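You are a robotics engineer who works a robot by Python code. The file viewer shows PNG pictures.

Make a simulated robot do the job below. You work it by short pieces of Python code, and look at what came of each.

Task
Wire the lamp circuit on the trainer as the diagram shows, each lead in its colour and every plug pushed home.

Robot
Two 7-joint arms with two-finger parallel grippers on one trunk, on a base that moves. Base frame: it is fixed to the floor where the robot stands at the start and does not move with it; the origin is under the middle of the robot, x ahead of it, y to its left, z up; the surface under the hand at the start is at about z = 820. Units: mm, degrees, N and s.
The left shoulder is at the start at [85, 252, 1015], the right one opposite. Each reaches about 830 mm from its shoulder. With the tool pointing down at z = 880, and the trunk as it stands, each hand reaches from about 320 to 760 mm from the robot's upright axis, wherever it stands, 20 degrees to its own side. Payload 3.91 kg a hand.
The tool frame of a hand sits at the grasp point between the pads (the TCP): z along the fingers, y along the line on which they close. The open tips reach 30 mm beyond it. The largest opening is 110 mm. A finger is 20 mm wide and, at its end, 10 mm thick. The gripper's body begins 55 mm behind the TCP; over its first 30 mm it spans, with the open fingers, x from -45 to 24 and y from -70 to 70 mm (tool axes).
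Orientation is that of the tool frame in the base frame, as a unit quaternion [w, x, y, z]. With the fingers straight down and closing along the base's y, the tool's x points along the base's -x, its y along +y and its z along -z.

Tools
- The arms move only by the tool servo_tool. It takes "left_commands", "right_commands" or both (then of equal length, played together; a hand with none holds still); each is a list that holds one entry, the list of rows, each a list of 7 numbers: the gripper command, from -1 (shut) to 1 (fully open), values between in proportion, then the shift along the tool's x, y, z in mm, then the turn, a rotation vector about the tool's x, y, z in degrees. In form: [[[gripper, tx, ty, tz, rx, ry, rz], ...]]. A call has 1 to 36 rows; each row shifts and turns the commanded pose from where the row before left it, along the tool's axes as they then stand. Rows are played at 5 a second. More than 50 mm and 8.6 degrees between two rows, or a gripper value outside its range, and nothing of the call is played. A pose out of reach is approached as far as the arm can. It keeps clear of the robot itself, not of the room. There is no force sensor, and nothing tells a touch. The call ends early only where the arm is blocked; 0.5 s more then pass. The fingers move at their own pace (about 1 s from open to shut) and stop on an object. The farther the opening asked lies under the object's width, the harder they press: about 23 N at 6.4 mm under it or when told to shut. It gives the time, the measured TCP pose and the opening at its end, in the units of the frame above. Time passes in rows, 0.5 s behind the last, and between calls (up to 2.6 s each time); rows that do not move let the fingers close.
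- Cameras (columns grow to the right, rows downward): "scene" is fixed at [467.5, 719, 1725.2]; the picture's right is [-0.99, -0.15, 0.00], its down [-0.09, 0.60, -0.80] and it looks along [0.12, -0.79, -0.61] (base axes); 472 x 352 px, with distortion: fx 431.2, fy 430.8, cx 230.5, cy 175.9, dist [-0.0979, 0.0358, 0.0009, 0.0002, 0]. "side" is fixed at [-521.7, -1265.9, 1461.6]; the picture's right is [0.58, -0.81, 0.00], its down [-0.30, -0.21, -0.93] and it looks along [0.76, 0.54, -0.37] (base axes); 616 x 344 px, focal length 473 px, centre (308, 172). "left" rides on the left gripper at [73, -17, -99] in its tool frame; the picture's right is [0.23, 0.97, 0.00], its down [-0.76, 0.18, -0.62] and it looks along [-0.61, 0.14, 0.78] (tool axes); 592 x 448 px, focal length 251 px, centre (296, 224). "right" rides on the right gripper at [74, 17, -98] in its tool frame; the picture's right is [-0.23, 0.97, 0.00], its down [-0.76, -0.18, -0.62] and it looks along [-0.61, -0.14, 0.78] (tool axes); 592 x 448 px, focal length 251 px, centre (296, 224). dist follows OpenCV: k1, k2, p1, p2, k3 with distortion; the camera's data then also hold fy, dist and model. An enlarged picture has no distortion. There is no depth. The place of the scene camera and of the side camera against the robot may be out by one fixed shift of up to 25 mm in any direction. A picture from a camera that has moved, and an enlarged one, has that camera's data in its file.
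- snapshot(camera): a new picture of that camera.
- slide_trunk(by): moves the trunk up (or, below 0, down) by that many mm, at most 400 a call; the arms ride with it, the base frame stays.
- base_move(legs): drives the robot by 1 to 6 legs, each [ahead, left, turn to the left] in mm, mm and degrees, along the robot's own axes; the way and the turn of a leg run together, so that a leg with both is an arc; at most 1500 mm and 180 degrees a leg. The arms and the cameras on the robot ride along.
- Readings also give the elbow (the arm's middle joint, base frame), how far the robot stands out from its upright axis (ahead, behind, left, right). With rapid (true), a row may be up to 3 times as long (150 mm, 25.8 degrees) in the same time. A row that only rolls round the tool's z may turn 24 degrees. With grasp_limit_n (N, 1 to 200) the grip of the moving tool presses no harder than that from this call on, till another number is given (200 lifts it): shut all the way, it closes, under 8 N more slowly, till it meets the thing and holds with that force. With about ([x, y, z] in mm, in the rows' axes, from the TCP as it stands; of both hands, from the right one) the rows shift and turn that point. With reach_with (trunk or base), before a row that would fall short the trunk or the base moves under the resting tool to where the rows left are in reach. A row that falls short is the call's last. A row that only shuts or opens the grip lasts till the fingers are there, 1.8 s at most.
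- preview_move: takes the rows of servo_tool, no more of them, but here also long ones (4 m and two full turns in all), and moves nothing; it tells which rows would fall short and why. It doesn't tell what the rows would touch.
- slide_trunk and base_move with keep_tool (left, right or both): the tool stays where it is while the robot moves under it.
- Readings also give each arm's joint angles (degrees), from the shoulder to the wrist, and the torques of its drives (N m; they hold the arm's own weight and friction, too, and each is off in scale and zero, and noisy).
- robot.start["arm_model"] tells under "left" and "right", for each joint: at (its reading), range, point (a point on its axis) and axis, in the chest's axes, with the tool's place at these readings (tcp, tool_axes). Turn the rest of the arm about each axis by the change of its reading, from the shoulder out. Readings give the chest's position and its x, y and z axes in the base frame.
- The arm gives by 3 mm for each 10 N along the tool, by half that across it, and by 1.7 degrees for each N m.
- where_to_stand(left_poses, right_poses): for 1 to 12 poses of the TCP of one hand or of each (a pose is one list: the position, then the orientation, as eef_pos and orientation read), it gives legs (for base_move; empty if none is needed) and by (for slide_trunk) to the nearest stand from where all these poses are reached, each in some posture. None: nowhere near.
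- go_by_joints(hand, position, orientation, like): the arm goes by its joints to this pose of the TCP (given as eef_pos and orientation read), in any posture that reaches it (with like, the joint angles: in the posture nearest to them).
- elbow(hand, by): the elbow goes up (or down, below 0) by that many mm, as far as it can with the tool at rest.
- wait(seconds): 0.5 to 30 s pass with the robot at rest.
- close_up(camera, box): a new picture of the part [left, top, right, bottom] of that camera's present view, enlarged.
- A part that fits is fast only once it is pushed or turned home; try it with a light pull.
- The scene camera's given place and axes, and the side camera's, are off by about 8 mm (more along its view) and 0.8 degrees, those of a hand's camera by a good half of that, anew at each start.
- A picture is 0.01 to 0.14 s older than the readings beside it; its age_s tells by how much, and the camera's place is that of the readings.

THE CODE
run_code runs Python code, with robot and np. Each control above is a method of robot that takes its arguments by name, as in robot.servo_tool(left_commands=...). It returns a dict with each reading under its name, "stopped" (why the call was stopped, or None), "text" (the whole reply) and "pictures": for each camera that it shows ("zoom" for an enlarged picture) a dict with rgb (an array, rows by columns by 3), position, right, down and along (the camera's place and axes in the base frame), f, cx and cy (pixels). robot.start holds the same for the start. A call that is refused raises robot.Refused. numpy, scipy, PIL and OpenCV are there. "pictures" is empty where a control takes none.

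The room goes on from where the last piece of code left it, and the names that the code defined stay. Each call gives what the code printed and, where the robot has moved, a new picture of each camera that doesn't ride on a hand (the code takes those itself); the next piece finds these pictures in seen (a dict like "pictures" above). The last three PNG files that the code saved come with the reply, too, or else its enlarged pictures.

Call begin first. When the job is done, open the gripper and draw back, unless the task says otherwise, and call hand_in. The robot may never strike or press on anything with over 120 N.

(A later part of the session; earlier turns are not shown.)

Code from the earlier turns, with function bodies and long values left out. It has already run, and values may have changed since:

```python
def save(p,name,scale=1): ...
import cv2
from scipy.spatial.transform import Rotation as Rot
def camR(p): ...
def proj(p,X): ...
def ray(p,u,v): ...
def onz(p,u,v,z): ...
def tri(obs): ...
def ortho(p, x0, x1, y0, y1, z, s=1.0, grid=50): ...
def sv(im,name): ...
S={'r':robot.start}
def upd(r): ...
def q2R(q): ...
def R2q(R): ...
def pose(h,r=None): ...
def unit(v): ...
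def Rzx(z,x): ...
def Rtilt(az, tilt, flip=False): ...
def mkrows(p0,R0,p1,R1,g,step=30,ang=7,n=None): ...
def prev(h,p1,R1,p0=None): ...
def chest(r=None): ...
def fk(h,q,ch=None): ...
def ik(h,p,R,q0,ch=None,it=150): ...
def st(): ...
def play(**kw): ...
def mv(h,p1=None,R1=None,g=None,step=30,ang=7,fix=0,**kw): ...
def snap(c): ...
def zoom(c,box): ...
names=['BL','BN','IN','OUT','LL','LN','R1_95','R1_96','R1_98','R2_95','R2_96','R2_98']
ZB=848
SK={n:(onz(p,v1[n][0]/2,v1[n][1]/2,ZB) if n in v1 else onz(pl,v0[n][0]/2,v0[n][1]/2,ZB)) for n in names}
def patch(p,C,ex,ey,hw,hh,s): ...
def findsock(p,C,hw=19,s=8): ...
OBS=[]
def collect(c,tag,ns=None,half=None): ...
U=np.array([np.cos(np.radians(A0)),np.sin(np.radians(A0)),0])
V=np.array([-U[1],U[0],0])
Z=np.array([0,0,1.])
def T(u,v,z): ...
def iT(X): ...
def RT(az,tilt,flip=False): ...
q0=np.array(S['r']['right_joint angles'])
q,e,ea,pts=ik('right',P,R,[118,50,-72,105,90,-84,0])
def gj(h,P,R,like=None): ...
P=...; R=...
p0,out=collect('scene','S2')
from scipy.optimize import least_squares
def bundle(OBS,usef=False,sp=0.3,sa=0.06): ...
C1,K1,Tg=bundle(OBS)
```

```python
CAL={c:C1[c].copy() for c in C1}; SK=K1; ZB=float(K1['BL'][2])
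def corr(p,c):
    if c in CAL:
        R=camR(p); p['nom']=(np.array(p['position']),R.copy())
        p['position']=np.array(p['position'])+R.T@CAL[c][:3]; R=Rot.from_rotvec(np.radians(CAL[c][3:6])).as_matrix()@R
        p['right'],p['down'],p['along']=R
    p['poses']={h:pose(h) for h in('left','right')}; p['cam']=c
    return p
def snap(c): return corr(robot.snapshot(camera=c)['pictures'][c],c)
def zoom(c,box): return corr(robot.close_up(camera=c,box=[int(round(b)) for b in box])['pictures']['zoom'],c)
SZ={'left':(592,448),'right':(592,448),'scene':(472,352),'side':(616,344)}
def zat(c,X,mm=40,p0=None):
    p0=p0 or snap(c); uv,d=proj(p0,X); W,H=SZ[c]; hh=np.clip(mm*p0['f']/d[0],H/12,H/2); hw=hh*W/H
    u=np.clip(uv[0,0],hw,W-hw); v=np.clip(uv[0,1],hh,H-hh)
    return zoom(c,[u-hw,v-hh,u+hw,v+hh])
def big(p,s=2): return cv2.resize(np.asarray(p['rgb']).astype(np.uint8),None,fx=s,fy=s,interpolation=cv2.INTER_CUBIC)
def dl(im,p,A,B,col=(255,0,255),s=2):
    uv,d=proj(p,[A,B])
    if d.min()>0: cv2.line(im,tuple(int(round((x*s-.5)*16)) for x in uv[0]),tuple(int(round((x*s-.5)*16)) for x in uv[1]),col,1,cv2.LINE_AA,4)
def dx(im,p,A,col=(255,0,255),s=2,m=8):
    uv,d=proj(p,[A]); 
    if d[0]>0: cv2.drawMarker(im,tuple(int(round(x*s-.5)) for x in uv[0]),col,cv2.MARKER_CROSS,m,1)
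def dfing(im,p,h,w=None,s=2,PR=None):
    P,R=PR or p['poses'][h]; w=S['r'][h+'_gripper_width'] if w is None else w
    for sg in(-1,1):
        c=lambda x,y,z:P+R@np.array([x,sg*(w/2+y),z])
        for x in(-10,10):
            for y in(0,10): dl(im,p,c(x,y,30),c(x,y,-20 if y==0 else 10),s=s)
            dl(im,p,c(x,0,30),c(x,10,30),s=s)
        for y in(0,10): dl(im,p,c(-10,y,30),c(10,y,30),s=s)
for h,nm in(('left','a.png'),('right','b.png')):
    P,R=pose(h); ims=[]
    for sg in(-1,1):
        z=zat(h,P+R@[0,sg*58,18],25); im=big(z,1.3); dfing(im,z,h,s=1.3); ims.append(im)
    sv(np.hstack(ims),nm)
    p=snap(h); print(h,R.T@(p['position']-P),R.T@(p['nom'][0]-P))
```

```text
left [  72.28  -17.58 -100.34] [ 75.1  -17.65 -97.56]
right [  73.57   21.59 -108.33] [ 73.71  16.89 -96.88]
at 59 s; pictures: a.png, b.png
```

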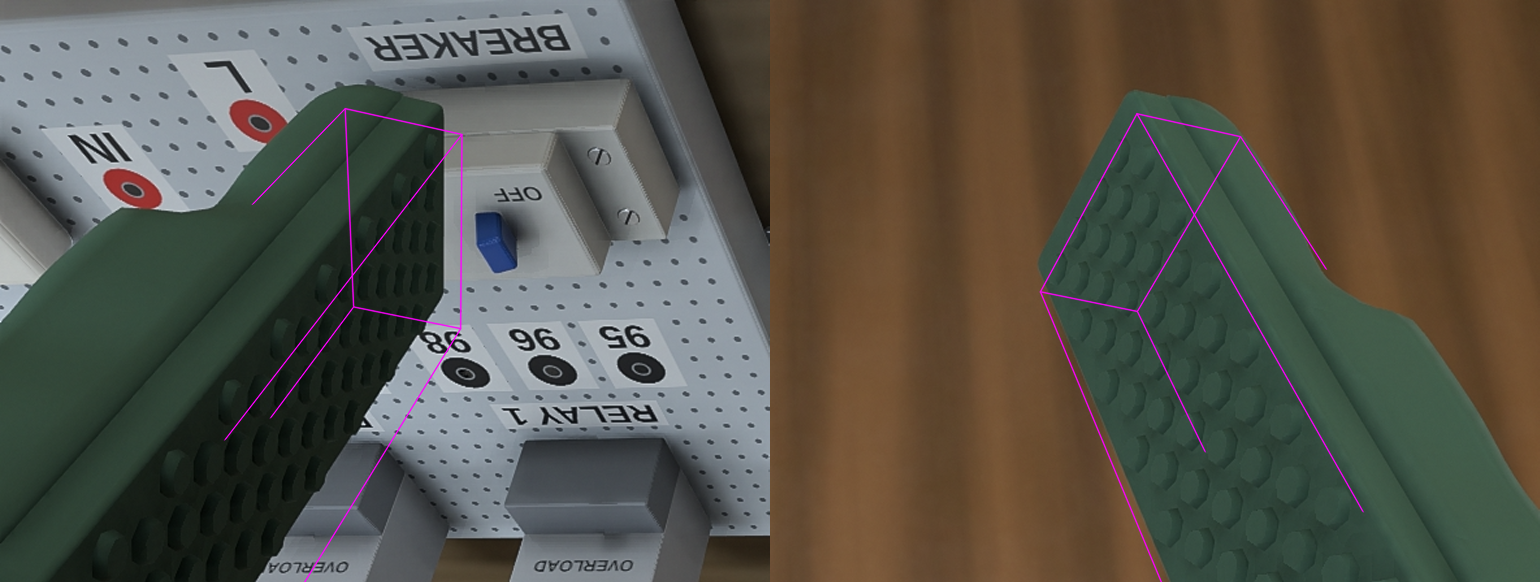

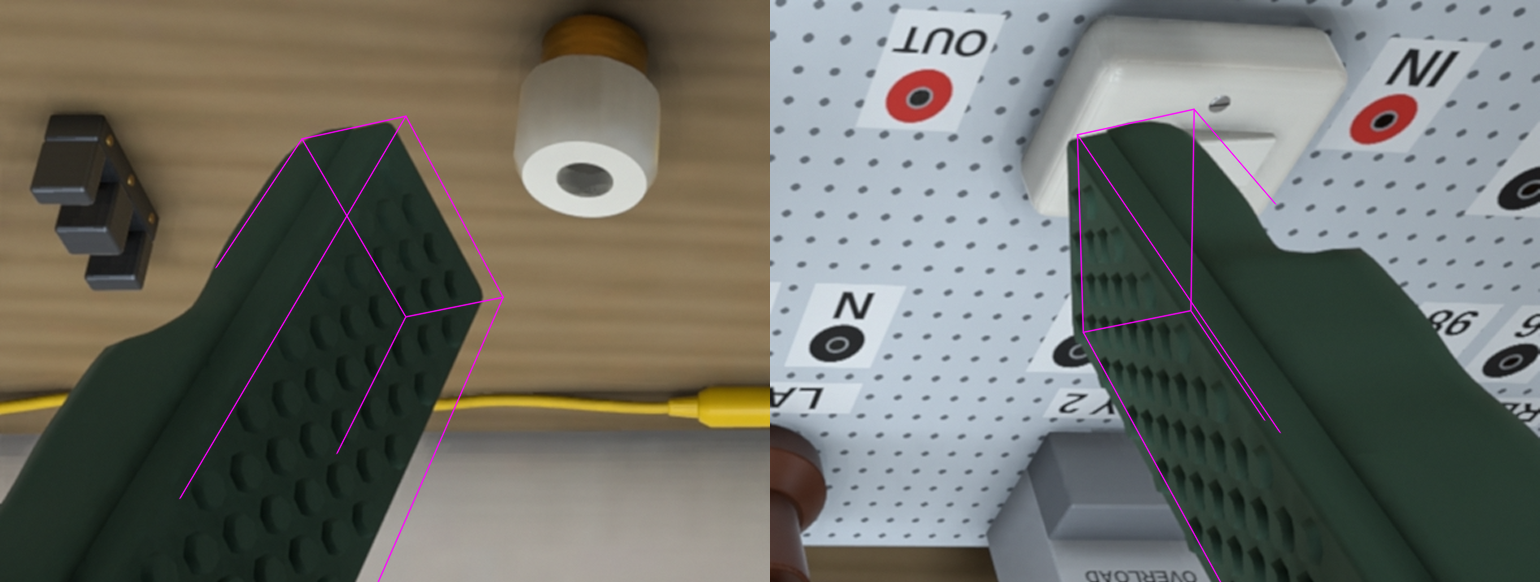

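```python
seen_t=set()
for o in OBS:
    if o['cam']!='scene' and o['tag'] not in seen_t:
        seen_t.add(o['tag']); P,R=o['pose']; print(o['tag'],R.T@(o['o']-P),np.round((o['R']@R)[2],4).tolist())
for i in range(4):
    r=upd(robot.wait(seconds=0.5)); p=snap('left'); P,R=pose('left'); print(r['time'],P,r['right_eef_pos'],r['chest position'],R.T@(p['nom'][0]-P))
for k in range(6):
    P0,R0=pose('right'); row=[1,0,0,0,0,0,0] if k in(0,1) else [1,1.0,0,0,0,0,0]
    r=play(right_commands=[[row]]); P,R=pose('right'); r=upd(robot.wait(seconds=1)); P2,R2=pose('right'); print(row,R0.T@(P-P0),R0.T@(P2-P0),r['chest position'],r['left_eef_pos'])
```

```text
L0 [ 74.05 -14.86 -98.4 ] [-0.6077, 0.141, 0.7815]
L3 [ 73.16 -15.84 -98.93] [-0.6086, 0.1422, 0.7806]
La1 [ 73.63 -16.02 -99.32] [-0.6101, 0.1432, 0.7793]
La2 [ 73.69 -17.64 -99.46] [-0.6072, 0.1426, 0.7817]
La3 [ 73.64 -16.94 -98.19] [-0.6074, 0.1427, 0.7815]
La4 [ 71.91 -14.69 -98.99] [-0.6071, 0.1407, 0.782]
La6 [ 71.37 -16.62 -99.29] [-0.6057, 0.1423, 0.7829]
La7 [ 73.19 -17.96 -99.22] [-0.6066, 0.1414, 0.7823]
Ra1 [ 72.74  18.03 -98.92] [-0.6084, -0.1406, 0.781]
Ra2 [ 73.69  18.64 -98.65] [-0.6063, -0.1422, 0.7824]
Ra3 [ 74.06  17.21 -97.67] [-0.6073, -0.1431, 0.7815]
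Ra4 [ 73.14  18.25 -97.86] [-0.6078, -0.1401, 0.7816]
Ra5 [ 72.94  16.5  -97.77] [-0.6096, -0.1397, 0.7803]
Ra6 [ 74.54  18.94 -96.57] [-0.6054, -0.1429, 0.7829]
Ra7 [ 75.06  15.89 -97.63] [-0.6063, -0.14, 0.7828]
59.3 [ 563.6  214.9 1100.5] [431.7, -350.3, 1079.2] [41.6, -14.0, 1153.9] [ 75.23 -17.63 -97.61]
59.8 [ 563.6  214.9 1100.5] [431.8, -350.2, 1079.1] [41.5, -14.0, 1153.9] [ 75.18 -17.71 -97.59]
60.3 [ 563.5  214.8 1100.5] [431.7, -350.1, 1079.1] [41.5, -14.0, 1153.9] [ 75.19 -17.57 -97.49]
60.8 [ 563.5  214.8 1100.4] [431.7, -350.1, 1079.1] [41.5, -14.0, 1153.9] [ 75.16 -17.57 -97.58]
[1, 0, 0, 0, 0, 0, 0] [ 0.  -0.1 -0. ] [ 0.  -0.1 -0. ] [41.5, -14.0, 1153.9] [563.5, 214.9, 1100.5]
[1, 0, 0, 0, 0, 0, 0] [0. 0. 0.] [0. 0. 0.] [41.5, -14.0, 1153.9] [563.5, 214.9, 1100.5]
[1, 1.0, 0, 0, 0, 0, 0] [0. 0. 0.] [0. 0. 0.] [41.5, -14.0, 1153.9] [563.5, 214.9, 1100.5]
[1, 1.0, 0, 0, 0, 0, 0] [-0.49 -2.81 -0.79] [-0.49 -2.81 -0.79] [41.5, -14.0, 1153.9] [563.5, 214.9, 1100.5]
[1, 1.0, 0, 0, 0, 0, 0] [2.74 2.59 0.82] [2.55 2.68 0.58] [41.5, -14.0, 1153.9] [563.5, 214.9, 1100.5]
[1, 1.0, 0, 0, 0, 0, 0] [ 0.03 -0.    0.09] [ 0.33 -1.48 -0.44] [41.5, -14.0, 1153.9] [563.5, 214.9, 1100.5]
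at 69 s; pictures: scene, side
```

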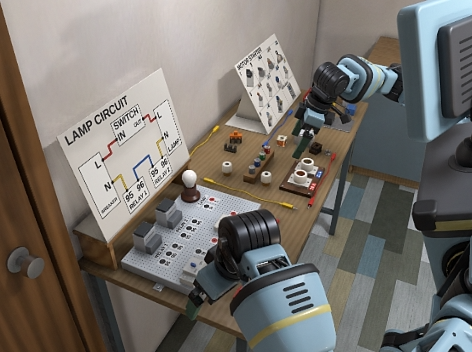

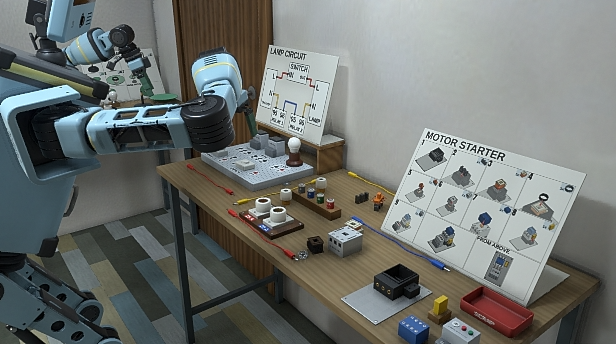

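```python
HE={}
for h,sg,t in(('left',1,[73.2,-17,-98.8]),('right',-1,[73.7,17.2,-98.1])):
    al=unit([-0.607,sg*0.1415,0.782]); ri=unit(np.cross([0,0,-1.],al))*1; ri*=np.sign(ri[1]); Rn=np.array([ri,np.cross(al,ri),al])
    HE[h]=dict(tn=np.array(t),Rn=Rn); print(Rn)
def sethe():
    for h in HE:
        HE[h]['t']=HE[h]['tn']+HE[h]['Rn'].T@CAL[h][:3]; HE[h]['R']=Rot.from_rotvec(np.radians(CAL[h][3:6])).as_matrix()@HE[h]['Rn']
sethe()
def tool_of(p):
    h=p['cam']; R=camR(p).T@HE[h]['R']; return p['position']-R@HE[h]['t'],R
def setcam(p,P,R):
    h=p['cam']; p['position']=P+R@HE[h]['t']; p['right'],p['down'],p['along']=HE[h]['R']@R.T; return p
def locate(c,ns=None,quiet=True):
    # tool pose (or camera correction) from the sockets
    n0=len(OBS); p0,out=collect(c,'x',ns); ob=OBS[n0:]; del OBS[n0:]
    if not ob: return None
    def res(x):
        dR=Rot.from_rotvec(np.radians(x[3:])).as_matrix(); o_=[]
        for o in ob:
            d=o['R']@dR.T@(SK[o['n']]-o['o']-x[:3]); o_+=list((d[:2]/d[2]-o['xy'])*d[2]/0.06)
        return np.r_[o_,x[:3]/1.0,x[3:]/0.15]
    s=least_squares(res,np.zeros(6),loss='soft_l1',f_scale=2); x=s.x
    dR=Rot.from_rotvec(np.radians(x[3:])).as_matrix()
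    p0['position']=p0['position']+x[:3]; p0['right'],p0['down'],p0['along']=camR(p0)@dR.T
    p0['nloc']=len(ob); p0['rms']=np.sqrt(np.mean(res(x)[:-6]**2))*0.06
    if not quiet: print('loc',c,[o['n'] for o in ob],x,p0['rms'])
    return p0
mv('right',T(620,-20,990),RT(40,20))
p=locate('right',quiet=False); P0,R0=tool_of(p); print(P0,pose('right')[0])
for row in ([0,0,0],[1,0,0],[1,0,0],[0,.5,0],[0,.5,0],[0,-1,0],[-2,0,0],[0,0,5],[0,0,-5],[20,20,0],[-20,-20,0]):
    r=play(right_commands=[[[1]+row+[0,0,0]]]); p=locate('right'); P,R=tool_of(p); print(row,R0.T@(P-P0),R0.T@(pose('right')[0]-P0),p['nloc'],round(p['rms'],3))
```

```text
[[ 0.23  0.97  0.  ]
 [-0.76  0.18 -0.62]
 [-0.61  0.14  0.78]]
[[-0.23  0.97  0.  ]
 [-0.76 -0.18 -0.62]
 [-0.61 -0.14  0.78]]
OFF right [-2.73  1.09  0.4 ] [ 0.14 -0.26  0.23] time: 71.2
loc right ['BL', 'BN', 'IN', 'OUT', 'LL', 'LN', 'R1_95', 'R1_96', 'R1_98', 'R2_95', 'R2_96', 'R2_98'] [-0.15  1.06  0.66 -0.12  0.07  0.03] 0.007722955322518727
[ 586.65 -211.31  989.56] [ 586.2 -211.7  989.6]
[0, 0, 0] [ 0.29 -0.14 -0.4 ] [ 0.61 -0.25 -0.36] 12 0.007
[1, 0, 0] [ 1.36  0.15 -0.78] [ 0.73 -0.49 -0.62] 12 0.008
[1, 0, 0] [ 2.23  1.54 -0.16] [ 0.83  0.25 -1.08] 12 0.009
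[0, 0.5, 0] [ 3.12  1.74 -0.45] [ 3.78  0.94 -0.33] 12 0.006
[0, 0.5, 0] [ 3.13  1.7  -0.4 ] [ 3.72  0.9  -0.2 ] 12 0.007
[0, -1, 0] [ 2.86  1.61 -1.32] [ 1.98  0.42 -1.49] 12 0.006
[-2, 0, 0] [ 0.87  0.95 -0.7 ] [ 0.58  0.18 -1.2 ] 12 0.006
[0, 0, 5] [1.25 1.8  3.86] [1.1  1.91 3.29] 12 0.007
[0, 0, -5] [ 0.65  2.2  -0.85] [ 0.76  1.96 -1.16] 12 0.005
[20, 20, 0] [21.32 22.91 -0.18] [20.72 22.98 -0.6 ] 12 0.008
[-20, -20, 0] [ 0.73  2.64 -0.24] [ 0.25  3.13 -0.87] 12 0.008
at 77 s; pictures: scene, side, 345_zoom.png, 346_zoom.png, 347_zoom.png
```

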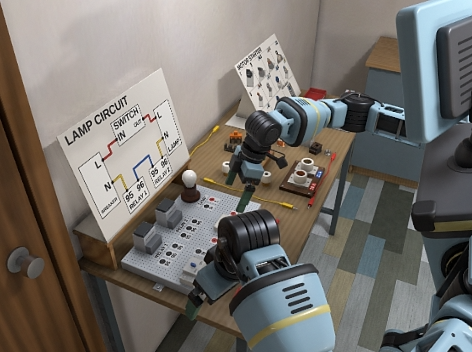

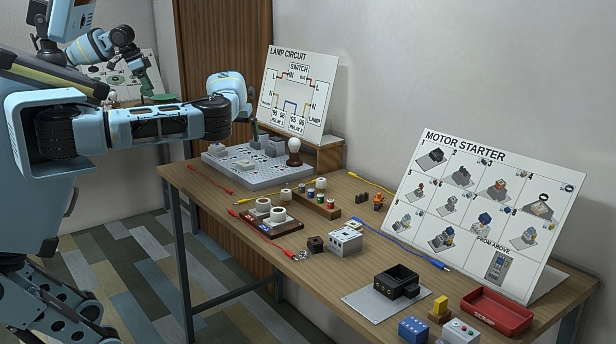

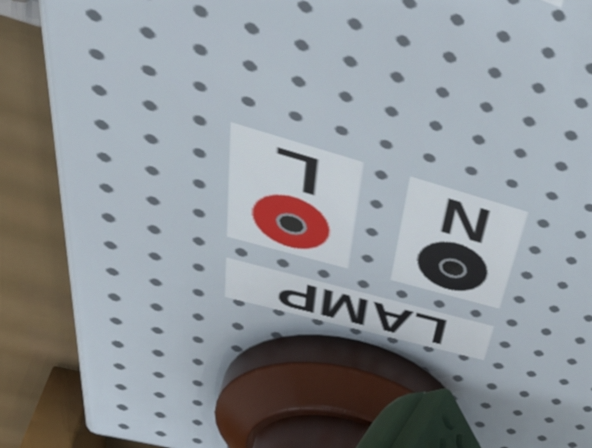

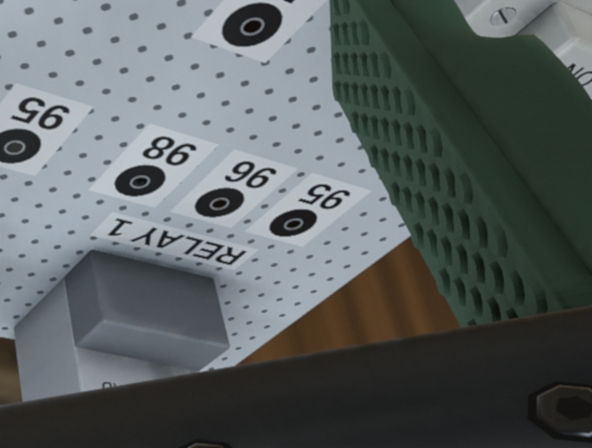

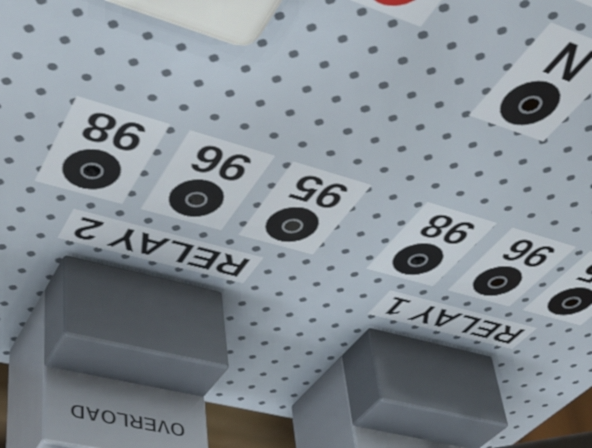

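```python
def tortho(p,u0,u1,v0,v1,z,s=2.0,grid=50):
    im=patch(p,T((u0+u1)/2,(v0+v1)/2,z),-V,-U,(v1-v0)/2,(u1-u0)/2,s); H,W=im.shape[:2]
    if grid:
        ov=im.copy()
        for x in np.arange(np.ceil(u0/grid)*grid,u1,grid):
            r=int((u1-x)*s); cv2.line(ov,(0,r),(W,r),(0,255,255),1)
        for y in np.arange(np.ceil(v0/grid)*grid,v1,grid):
            c=int((v1-y)*s); cv2.line(ov,(c,0),(c,H),(0,255,255),1)
        im=cv2.addWeighted(ov,0.3,im,0.7,0)
        for x in np.arange(np.ceil(u0/grid)*grid,u1,grid): cv2.putText(im,str(int(x)),(2,int((u1-x)*s)-2),0,0.4,(0,255,0),1)
        for y in np.arange(np.ceil(v0/grid)*grid,v1,grid): cv2.putText(im,str(int(y)),(int((v1-y)*s)+2,12),0,0.4,(0,255,0),1)
    return im
SV=[]
for P,R in[(T(620,-200,1060),RT(0,20)),(T(620,-430,1080),RT(-10,22))]:
    t=prev('right',P,R); print(t)
    if 'every row' in t: mv('right',P,R); SV.append(snap('right'))
sv(tortho(SV[0],400,1000,-600,100,827,1.8),'a.png'); sv(tortho(SV[1],400,1000,-900,-150,827,1.8),'b.png'); save(SV[1],'c.png',2); st()
```

```text
every row is in reach
every row is in reach
left [ 563.6  215.1 1100.4] z [ 0.27 -0.21 -0.94] x [-0.74  0.58 -0.34] w 110.1 q [122  73 -72 113  94 -92  20] elb [341.3, 480.5, 1164.7]
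right [ 456.6 -599.7 1080.5] z [ 0.33 -0.17 -0.93] x [-0.82  0.43 -0.37] w 110.0 q [123  58 -80  81  79 -88  33] elb [103.0, -573.6, 1172.6]
base [2.2, 1.7, -17.4] chest [42.4, -12.1, 1152.1] t 80.8
at 81 s; pictures: scene, side, a.png, b.png, c.png
```

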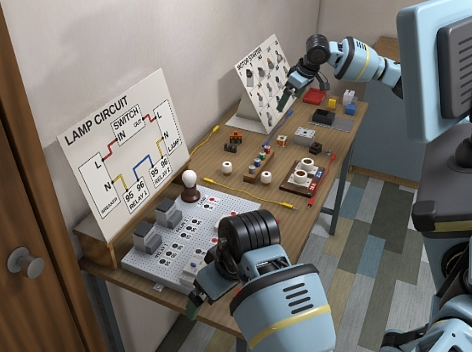

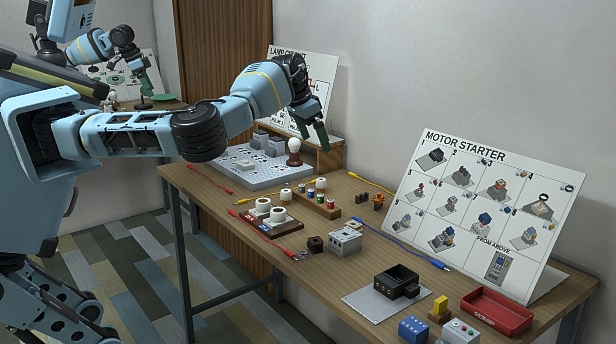

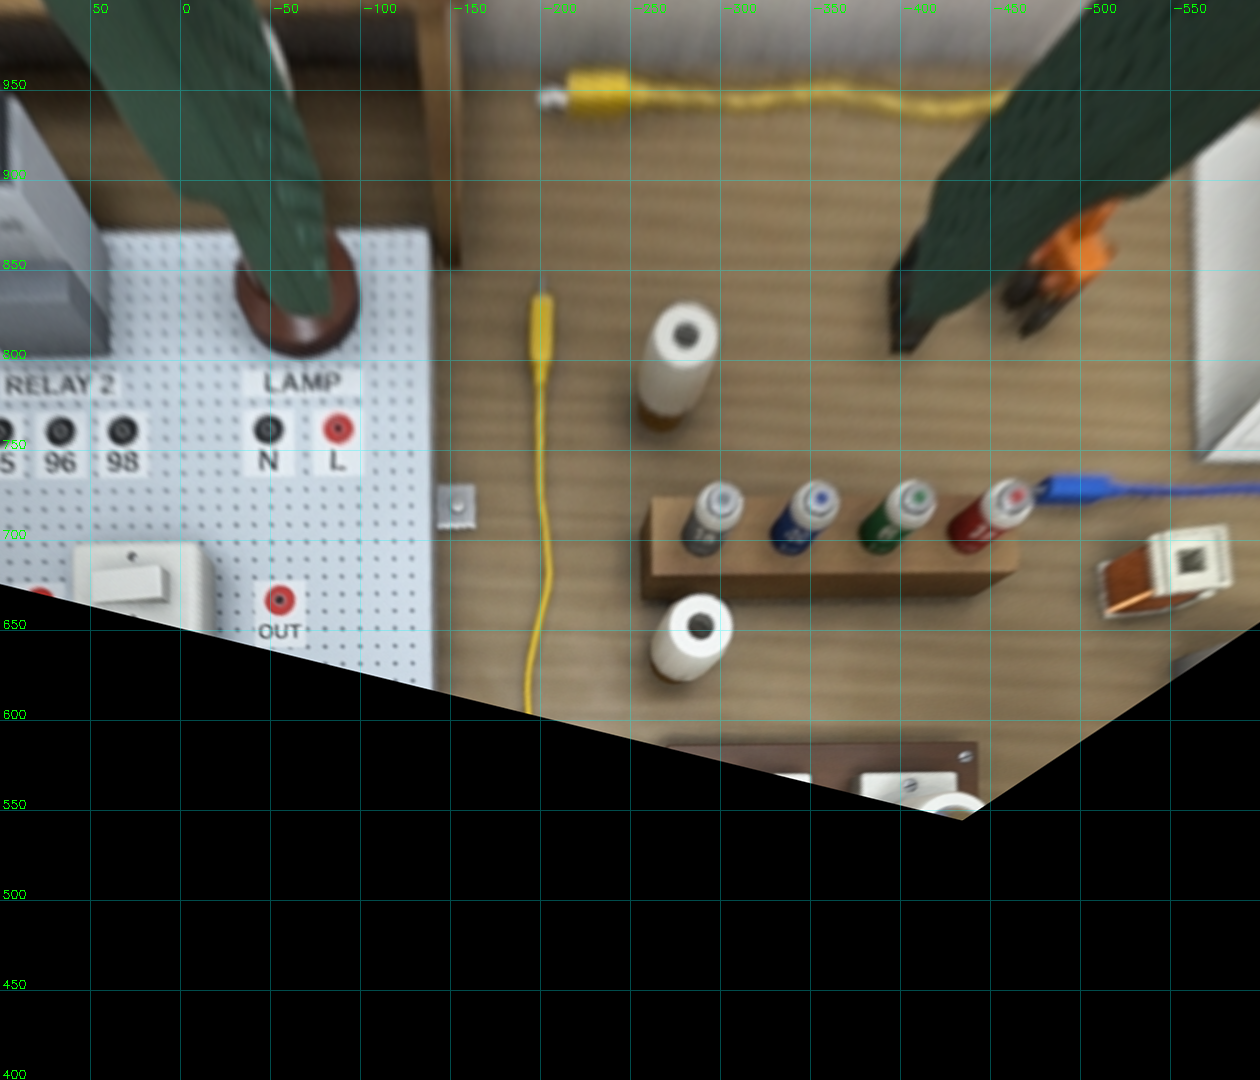

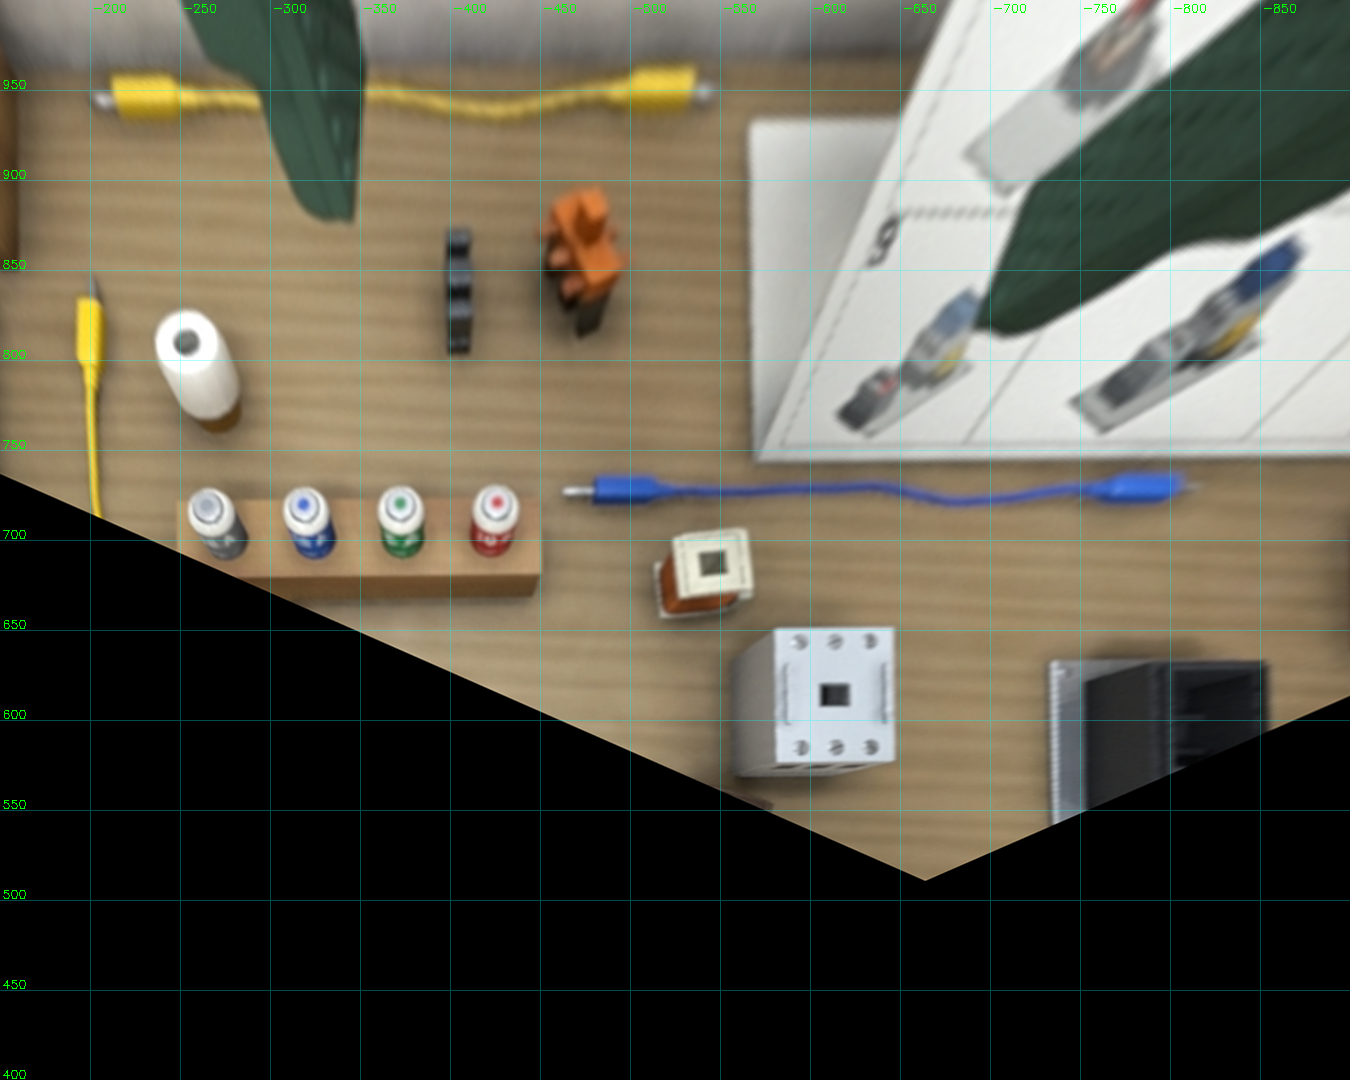

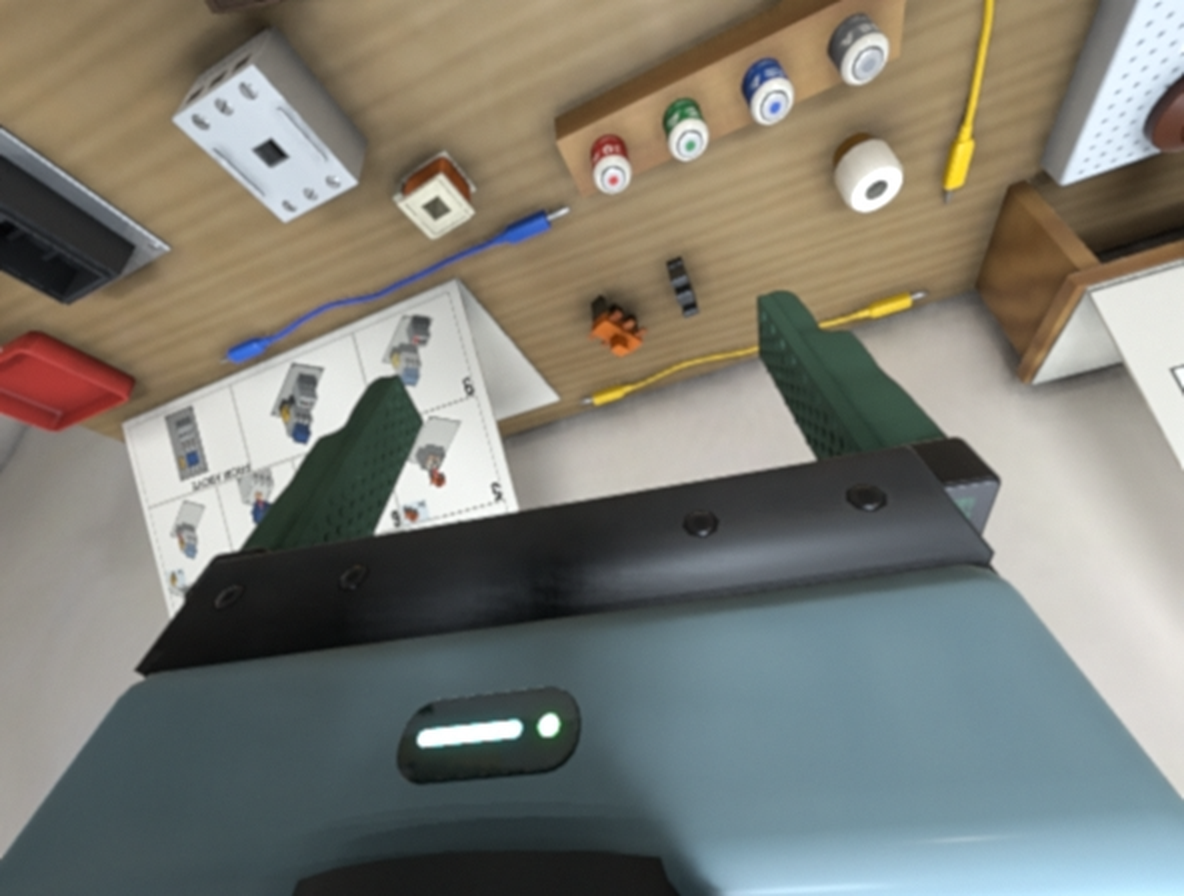

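```python
z=zoom('side',[0,130,400,344]); save(z,'a.png',2)
P,R=T(400,-430,1050),RT(0,-5); print(prev('right',P,R))
mv('right',P,R); p=snap('right'); save(p,'b.png',2)
z=zoom('scene',[200,150,472,352]); save(z,'c.png',2)
st(); print(S['r']['stands out'])
```

```text
every row is in reach
OFF right [ 1.05  2.34 -0.8 ] [0.47 0.17 0.06] time: 82.9
left [ 563.5  215.  1100.4] z [ 0.27 -0.21 -0.94] x [-0.74  0.58 -0.34] w 110.1 q [122  73 -72 113  94 -92  20] elb [339.0, 484.8, 1161.7]
right [ 246.5 -534.9 1050.8] z [-0.08  0.02 -1.  ] x [-0.95  0.31  0.08] w 110.0 q [ 122   80  -78  113  100 -110   35] elb [-30.2, -595.0, 1154.4]
base [2.2, 1.7, -17.4] chest [43.1, -13.8, 1150.3] t 82.9
[517.0, 289.0, 634.0, 643.0]
at 83 s; pictures: scene, side, a.png, b.png, c.png
```

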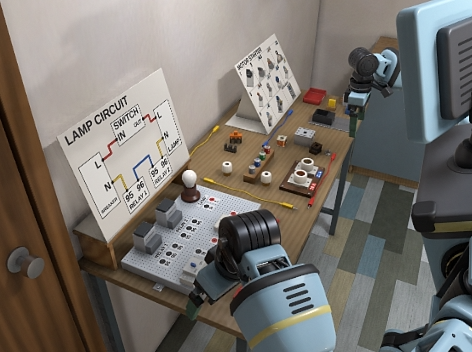

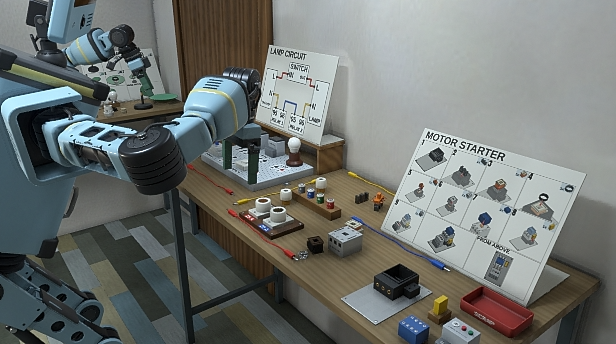

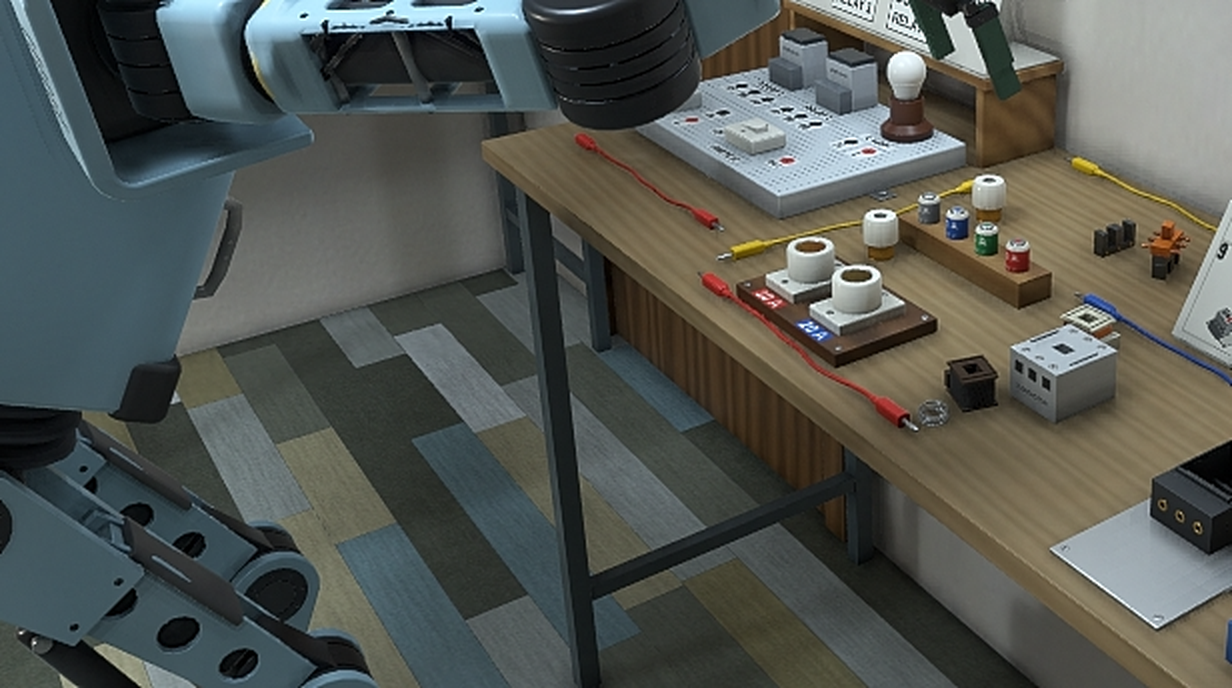

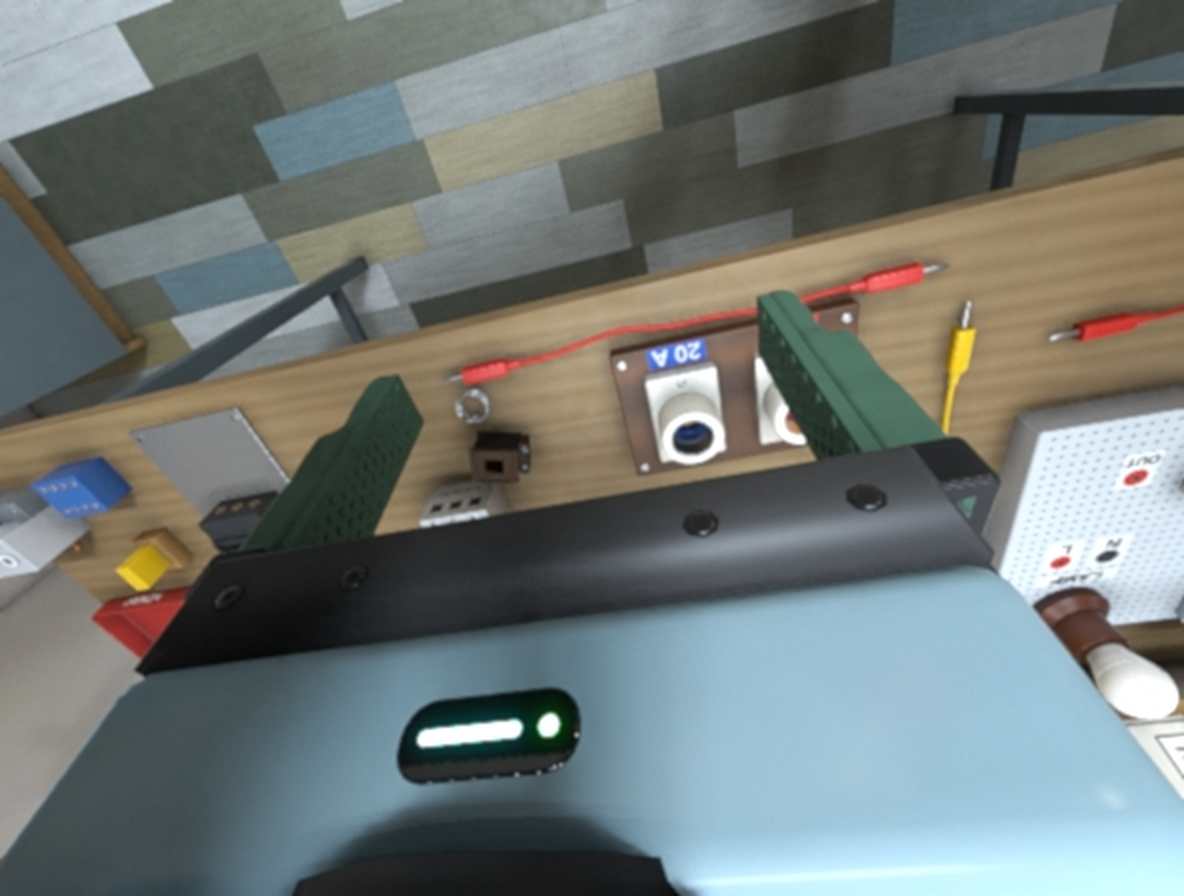

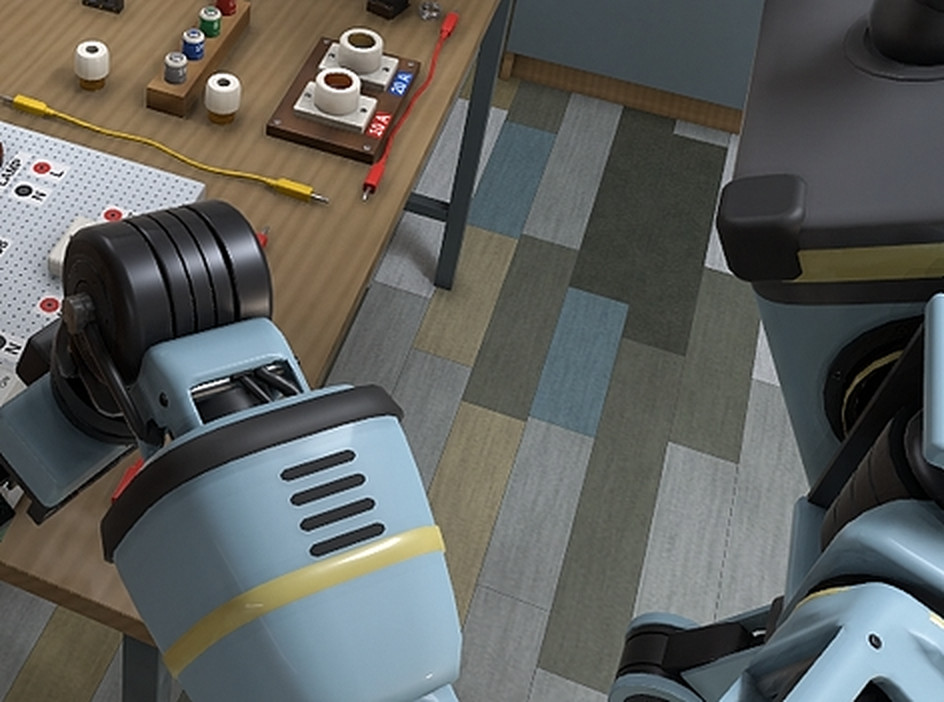

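```python
print('legs',iT(onz(p,957/2,104/2,0)),iT(onz(p,362/2,262/2,0)))
sv(tortho(p,380,700,-650,0,827,2),'b.png')
# left: fingers pointing ahead/down, closing axis along v ; right camera looks at it from the right
mv('left',T(520,150,1080),RT(0,30))
def lookR(h,cpos,target,up):
    # tool pose so that camera at cpos sees target in the free upper part of the picture; 'up' = world direction for picture's up
    d=unit(np.asarray(target)-cpos); dt=unit([-0.28,0,0.96])
    a=unit(np.asarray(up,float)-d*(np.asarray(up)@d)); at=unit(np.array([1,0,0])-dt*dt[0])
    R=np.stack([d,a,np.cross(d,a)],1)@np.stack([dt,at,np.cross(dt,at)],1).T
    return cpos-R@HE[h]['t'],R
Pl,Rl=pose('left'); tg=Pl+Rl@[10,0,-60]
P,R=lookR('right',tg-V*420+Z*40,tg,-Z); print(iT(P),R); print(prev('right',P,R))
q,e,ea,pts=ik('right',P,R,S['r']['right_joint angles']); print(q,e,ea,[iT(x) for x in pts[3:]])
```

```text
legs [472.99 236.01   0.  ] [  483.95 -1011.01     0.  ]
[ 502.56 -142.02 1193.01] [[-0.11 -0.95  0.29]
 [-0.35  0.31  0.88]
 [-0.93 -0.   -0.37]]
every row is in reach
[ 89.76  39.17 -27.19 100.12 115.6  -80.24 -31.46] 4.0194366942304643e-13 2.446528819380137e-14 [array([ 320.37, -446.07, 1049.26]), array([ 395.21, -416.4 , 1113.23]), array([ 502.62, -318.52, 1263.26]), array([ 502.6 , -267.4 , 1242.91])]
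at 85 s; pictures: scene, side, b.png
```

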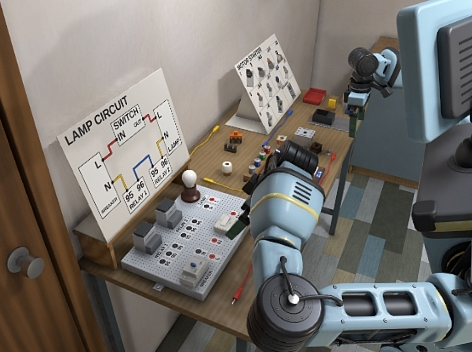

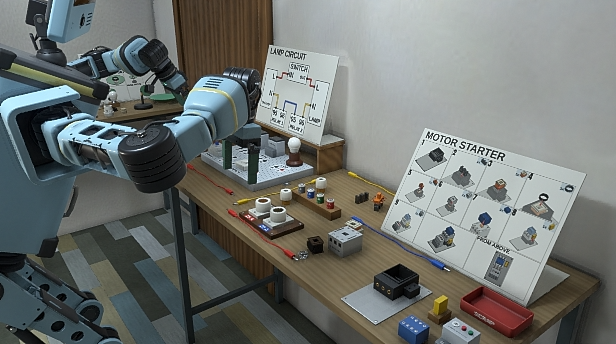

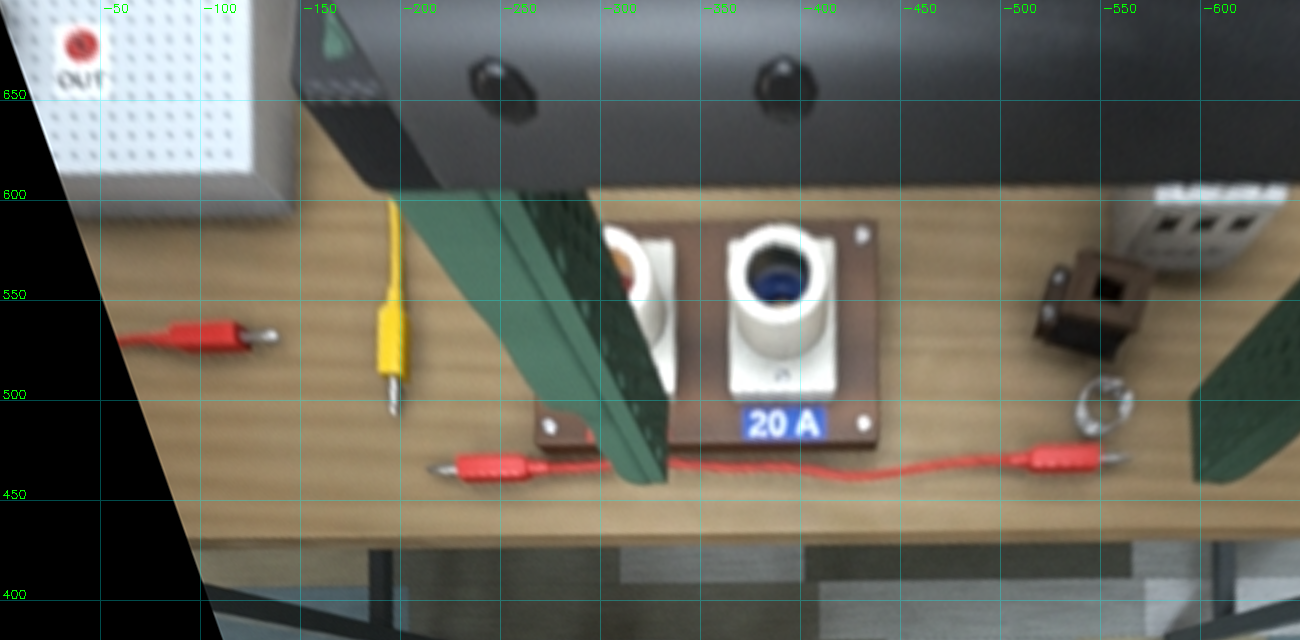

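```python
mv('right',P,R); st()
Pl,Rl=pose('left')
z=zat('right',Pl+Rl@[10,0,-80],150)
im=patch(z,Pl+Rl@[0,0,-90],Rl[:,0],Rl[:,2],140,150,3.2)
for k in range(-140,141,20):
    cv2.line(im,(int((k+140)*3.2),0),(int((k+140)*3.2),960),(255,255,0),1); cv2.putText(im,str(k),(int((k+140)*3.2)+2,12),0,0.4,(255,0,0),1)
for k in range(-240,61,20):
    cv2.line(im,(0,int((k+240)*3.2)),(896,int((k+240)*3.2)),(255,255,0),1); cv2.putText(im,str(k),(2,int((k+240)*3.2)-2),0,0.4,(255,0,0),1)
sv(im,'a.png'); save(z,'b.png',2); print(Rl.T@(z['position']-Pl))
```

```text
left [ 539.4  -19.  1078.1] z [ 0.47 -0.15 -0.87] x [-0.82  0.27 -0.5 ] w 110.1 q [124  38 -80 115  72 -94  74] elb [453.7, 311.4, 1177.7]
right [ 435.4 -288.8 1194.3] z [ 0.29  0.89 -0.36] x [-0.11 -0.35 -0.93] w 110.0 q [111  54 -61 100 137 -62 -45] elb [119.3, -568.3, 1136.3]
base [2.2, 1.7, -17.4] chest [43.1, -13.9, 1149.9] t 88.8
[ -12.33 -417.82  -93.06]
at 89 s; pictures: scene, side, a.png, b.png
```

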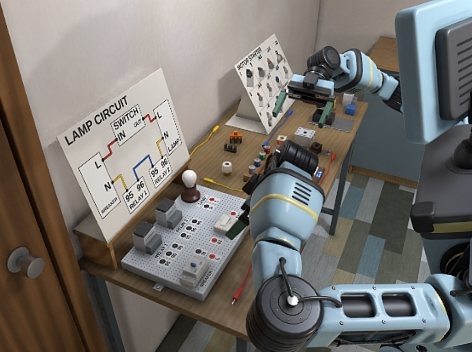

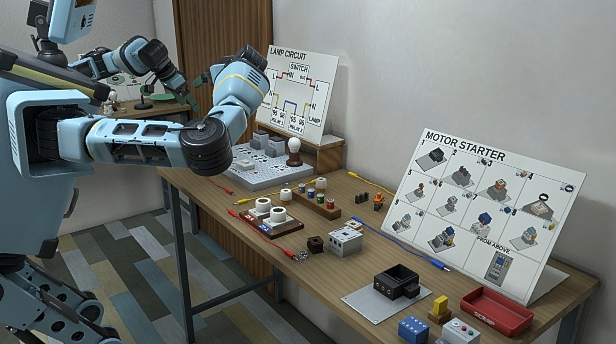

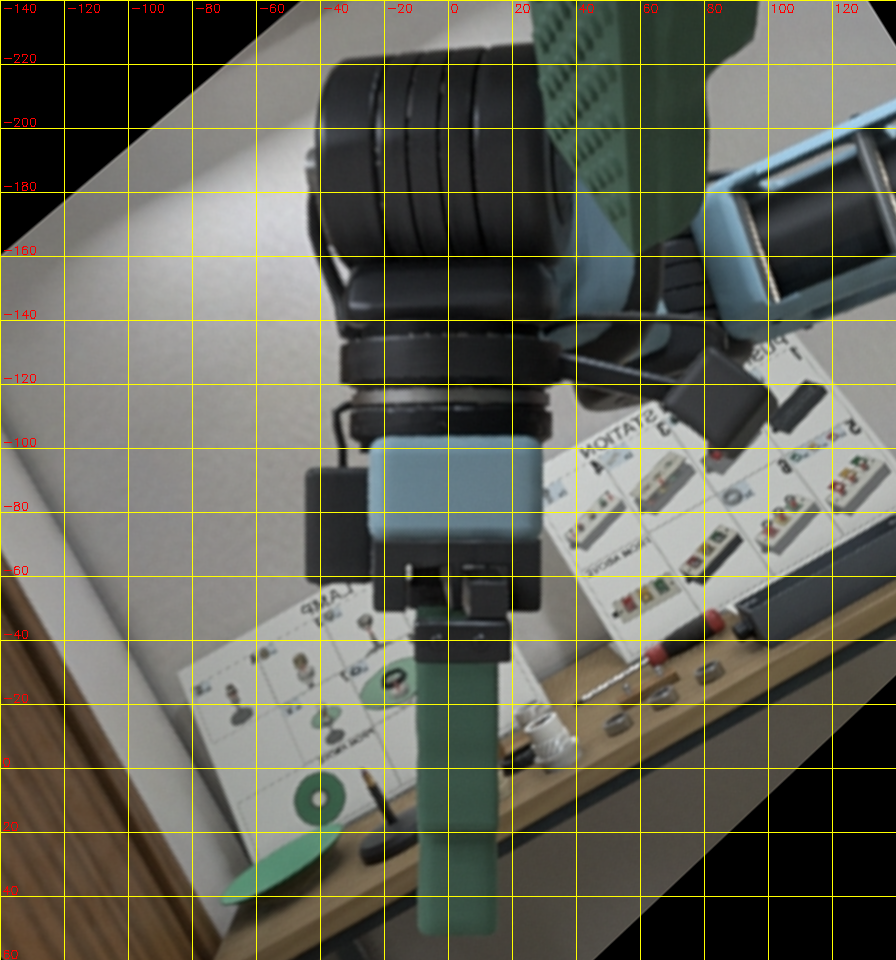

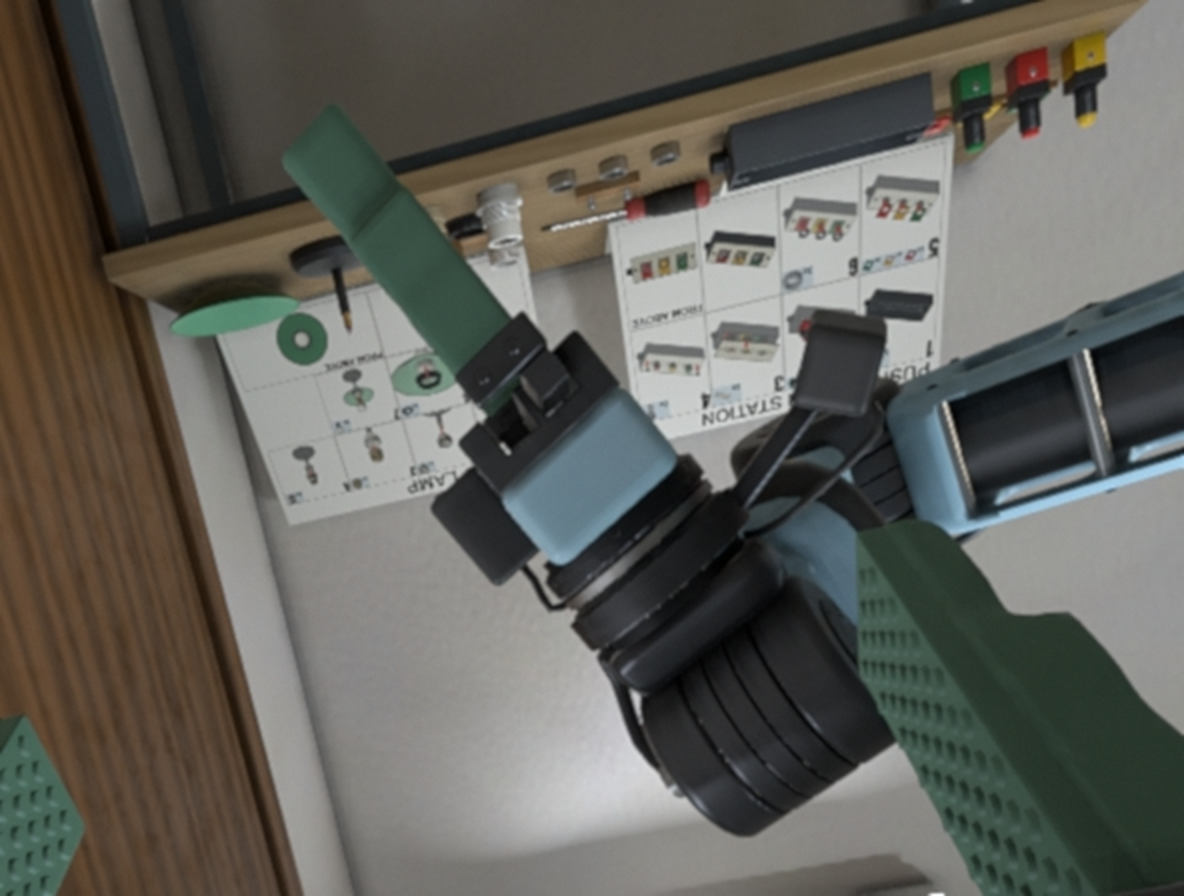

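```python
mv('left',T(440,260,1100),RT(-20,25))
mv('right',T(480,-330,1100),RT(60,20))
r=upd(robot.base_move(legs=[[110,0,0]])); print(r['stopped']); st()
X0=T(728,-497,827)
for az in(90,-90):
    q,e,ea,pts=ik('right',X0+Z*20,RT(az,0),S['r']['right_joint angles']); print(az,q.round(0),e,ea,iT(pts[3]))
views=[]
for P,R in[(T(660,-430,1000),RT(60,0)),(T(700,-520,960),RT(90,0))]:
    t=prev('right',P,R); print(t)
    if 'every row' in t: mv('right',P,R); views.append(zat('right',X0,35))
for v,n in zip(views,'ab'): save(v,n+'.png',2)
```

```text
OFF right [-0.47  2.92  1.2 ] [-0.03 -0.28  0.2 ] time: 92.9
None
left [ 606.7   78.9 1099.5] z [ 0.33 -0.26 -0.91] x [-0.71  0.56 -0.42] w 110.1 q [123  64 -71 128  90 -90  44] elb [485.7, 411.3, 1172.3]
right [ 458.9 -498.  1099. ] z [ 0.25  0.23 -0.94] x [-0.7  -0.63 -0.34] w 110.0 q [124  70 -76 107 106 -91 -18] elb [133.2, -622.2, 1170.9]
base [106.2, -32.5, -17.0] chest [148.7, -45.0, 1151.9] t 94.7
90 [ 94.  45. -62.  45.  71. -87. -92.] 1.1368683772161603e-13 5.957912524899555e-15 [ 422.57 -459.62 1060.58]
-90 [ 93.  44. -58.  45.  67. -89.  88.] 3.595093471822542e-13 1.7498737075430023e-14 [ 422.37 -457.56 1054.95]
every row is in reach
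every row is in reach
at 98 s; pictures: scene, side, a.png, b.png
```

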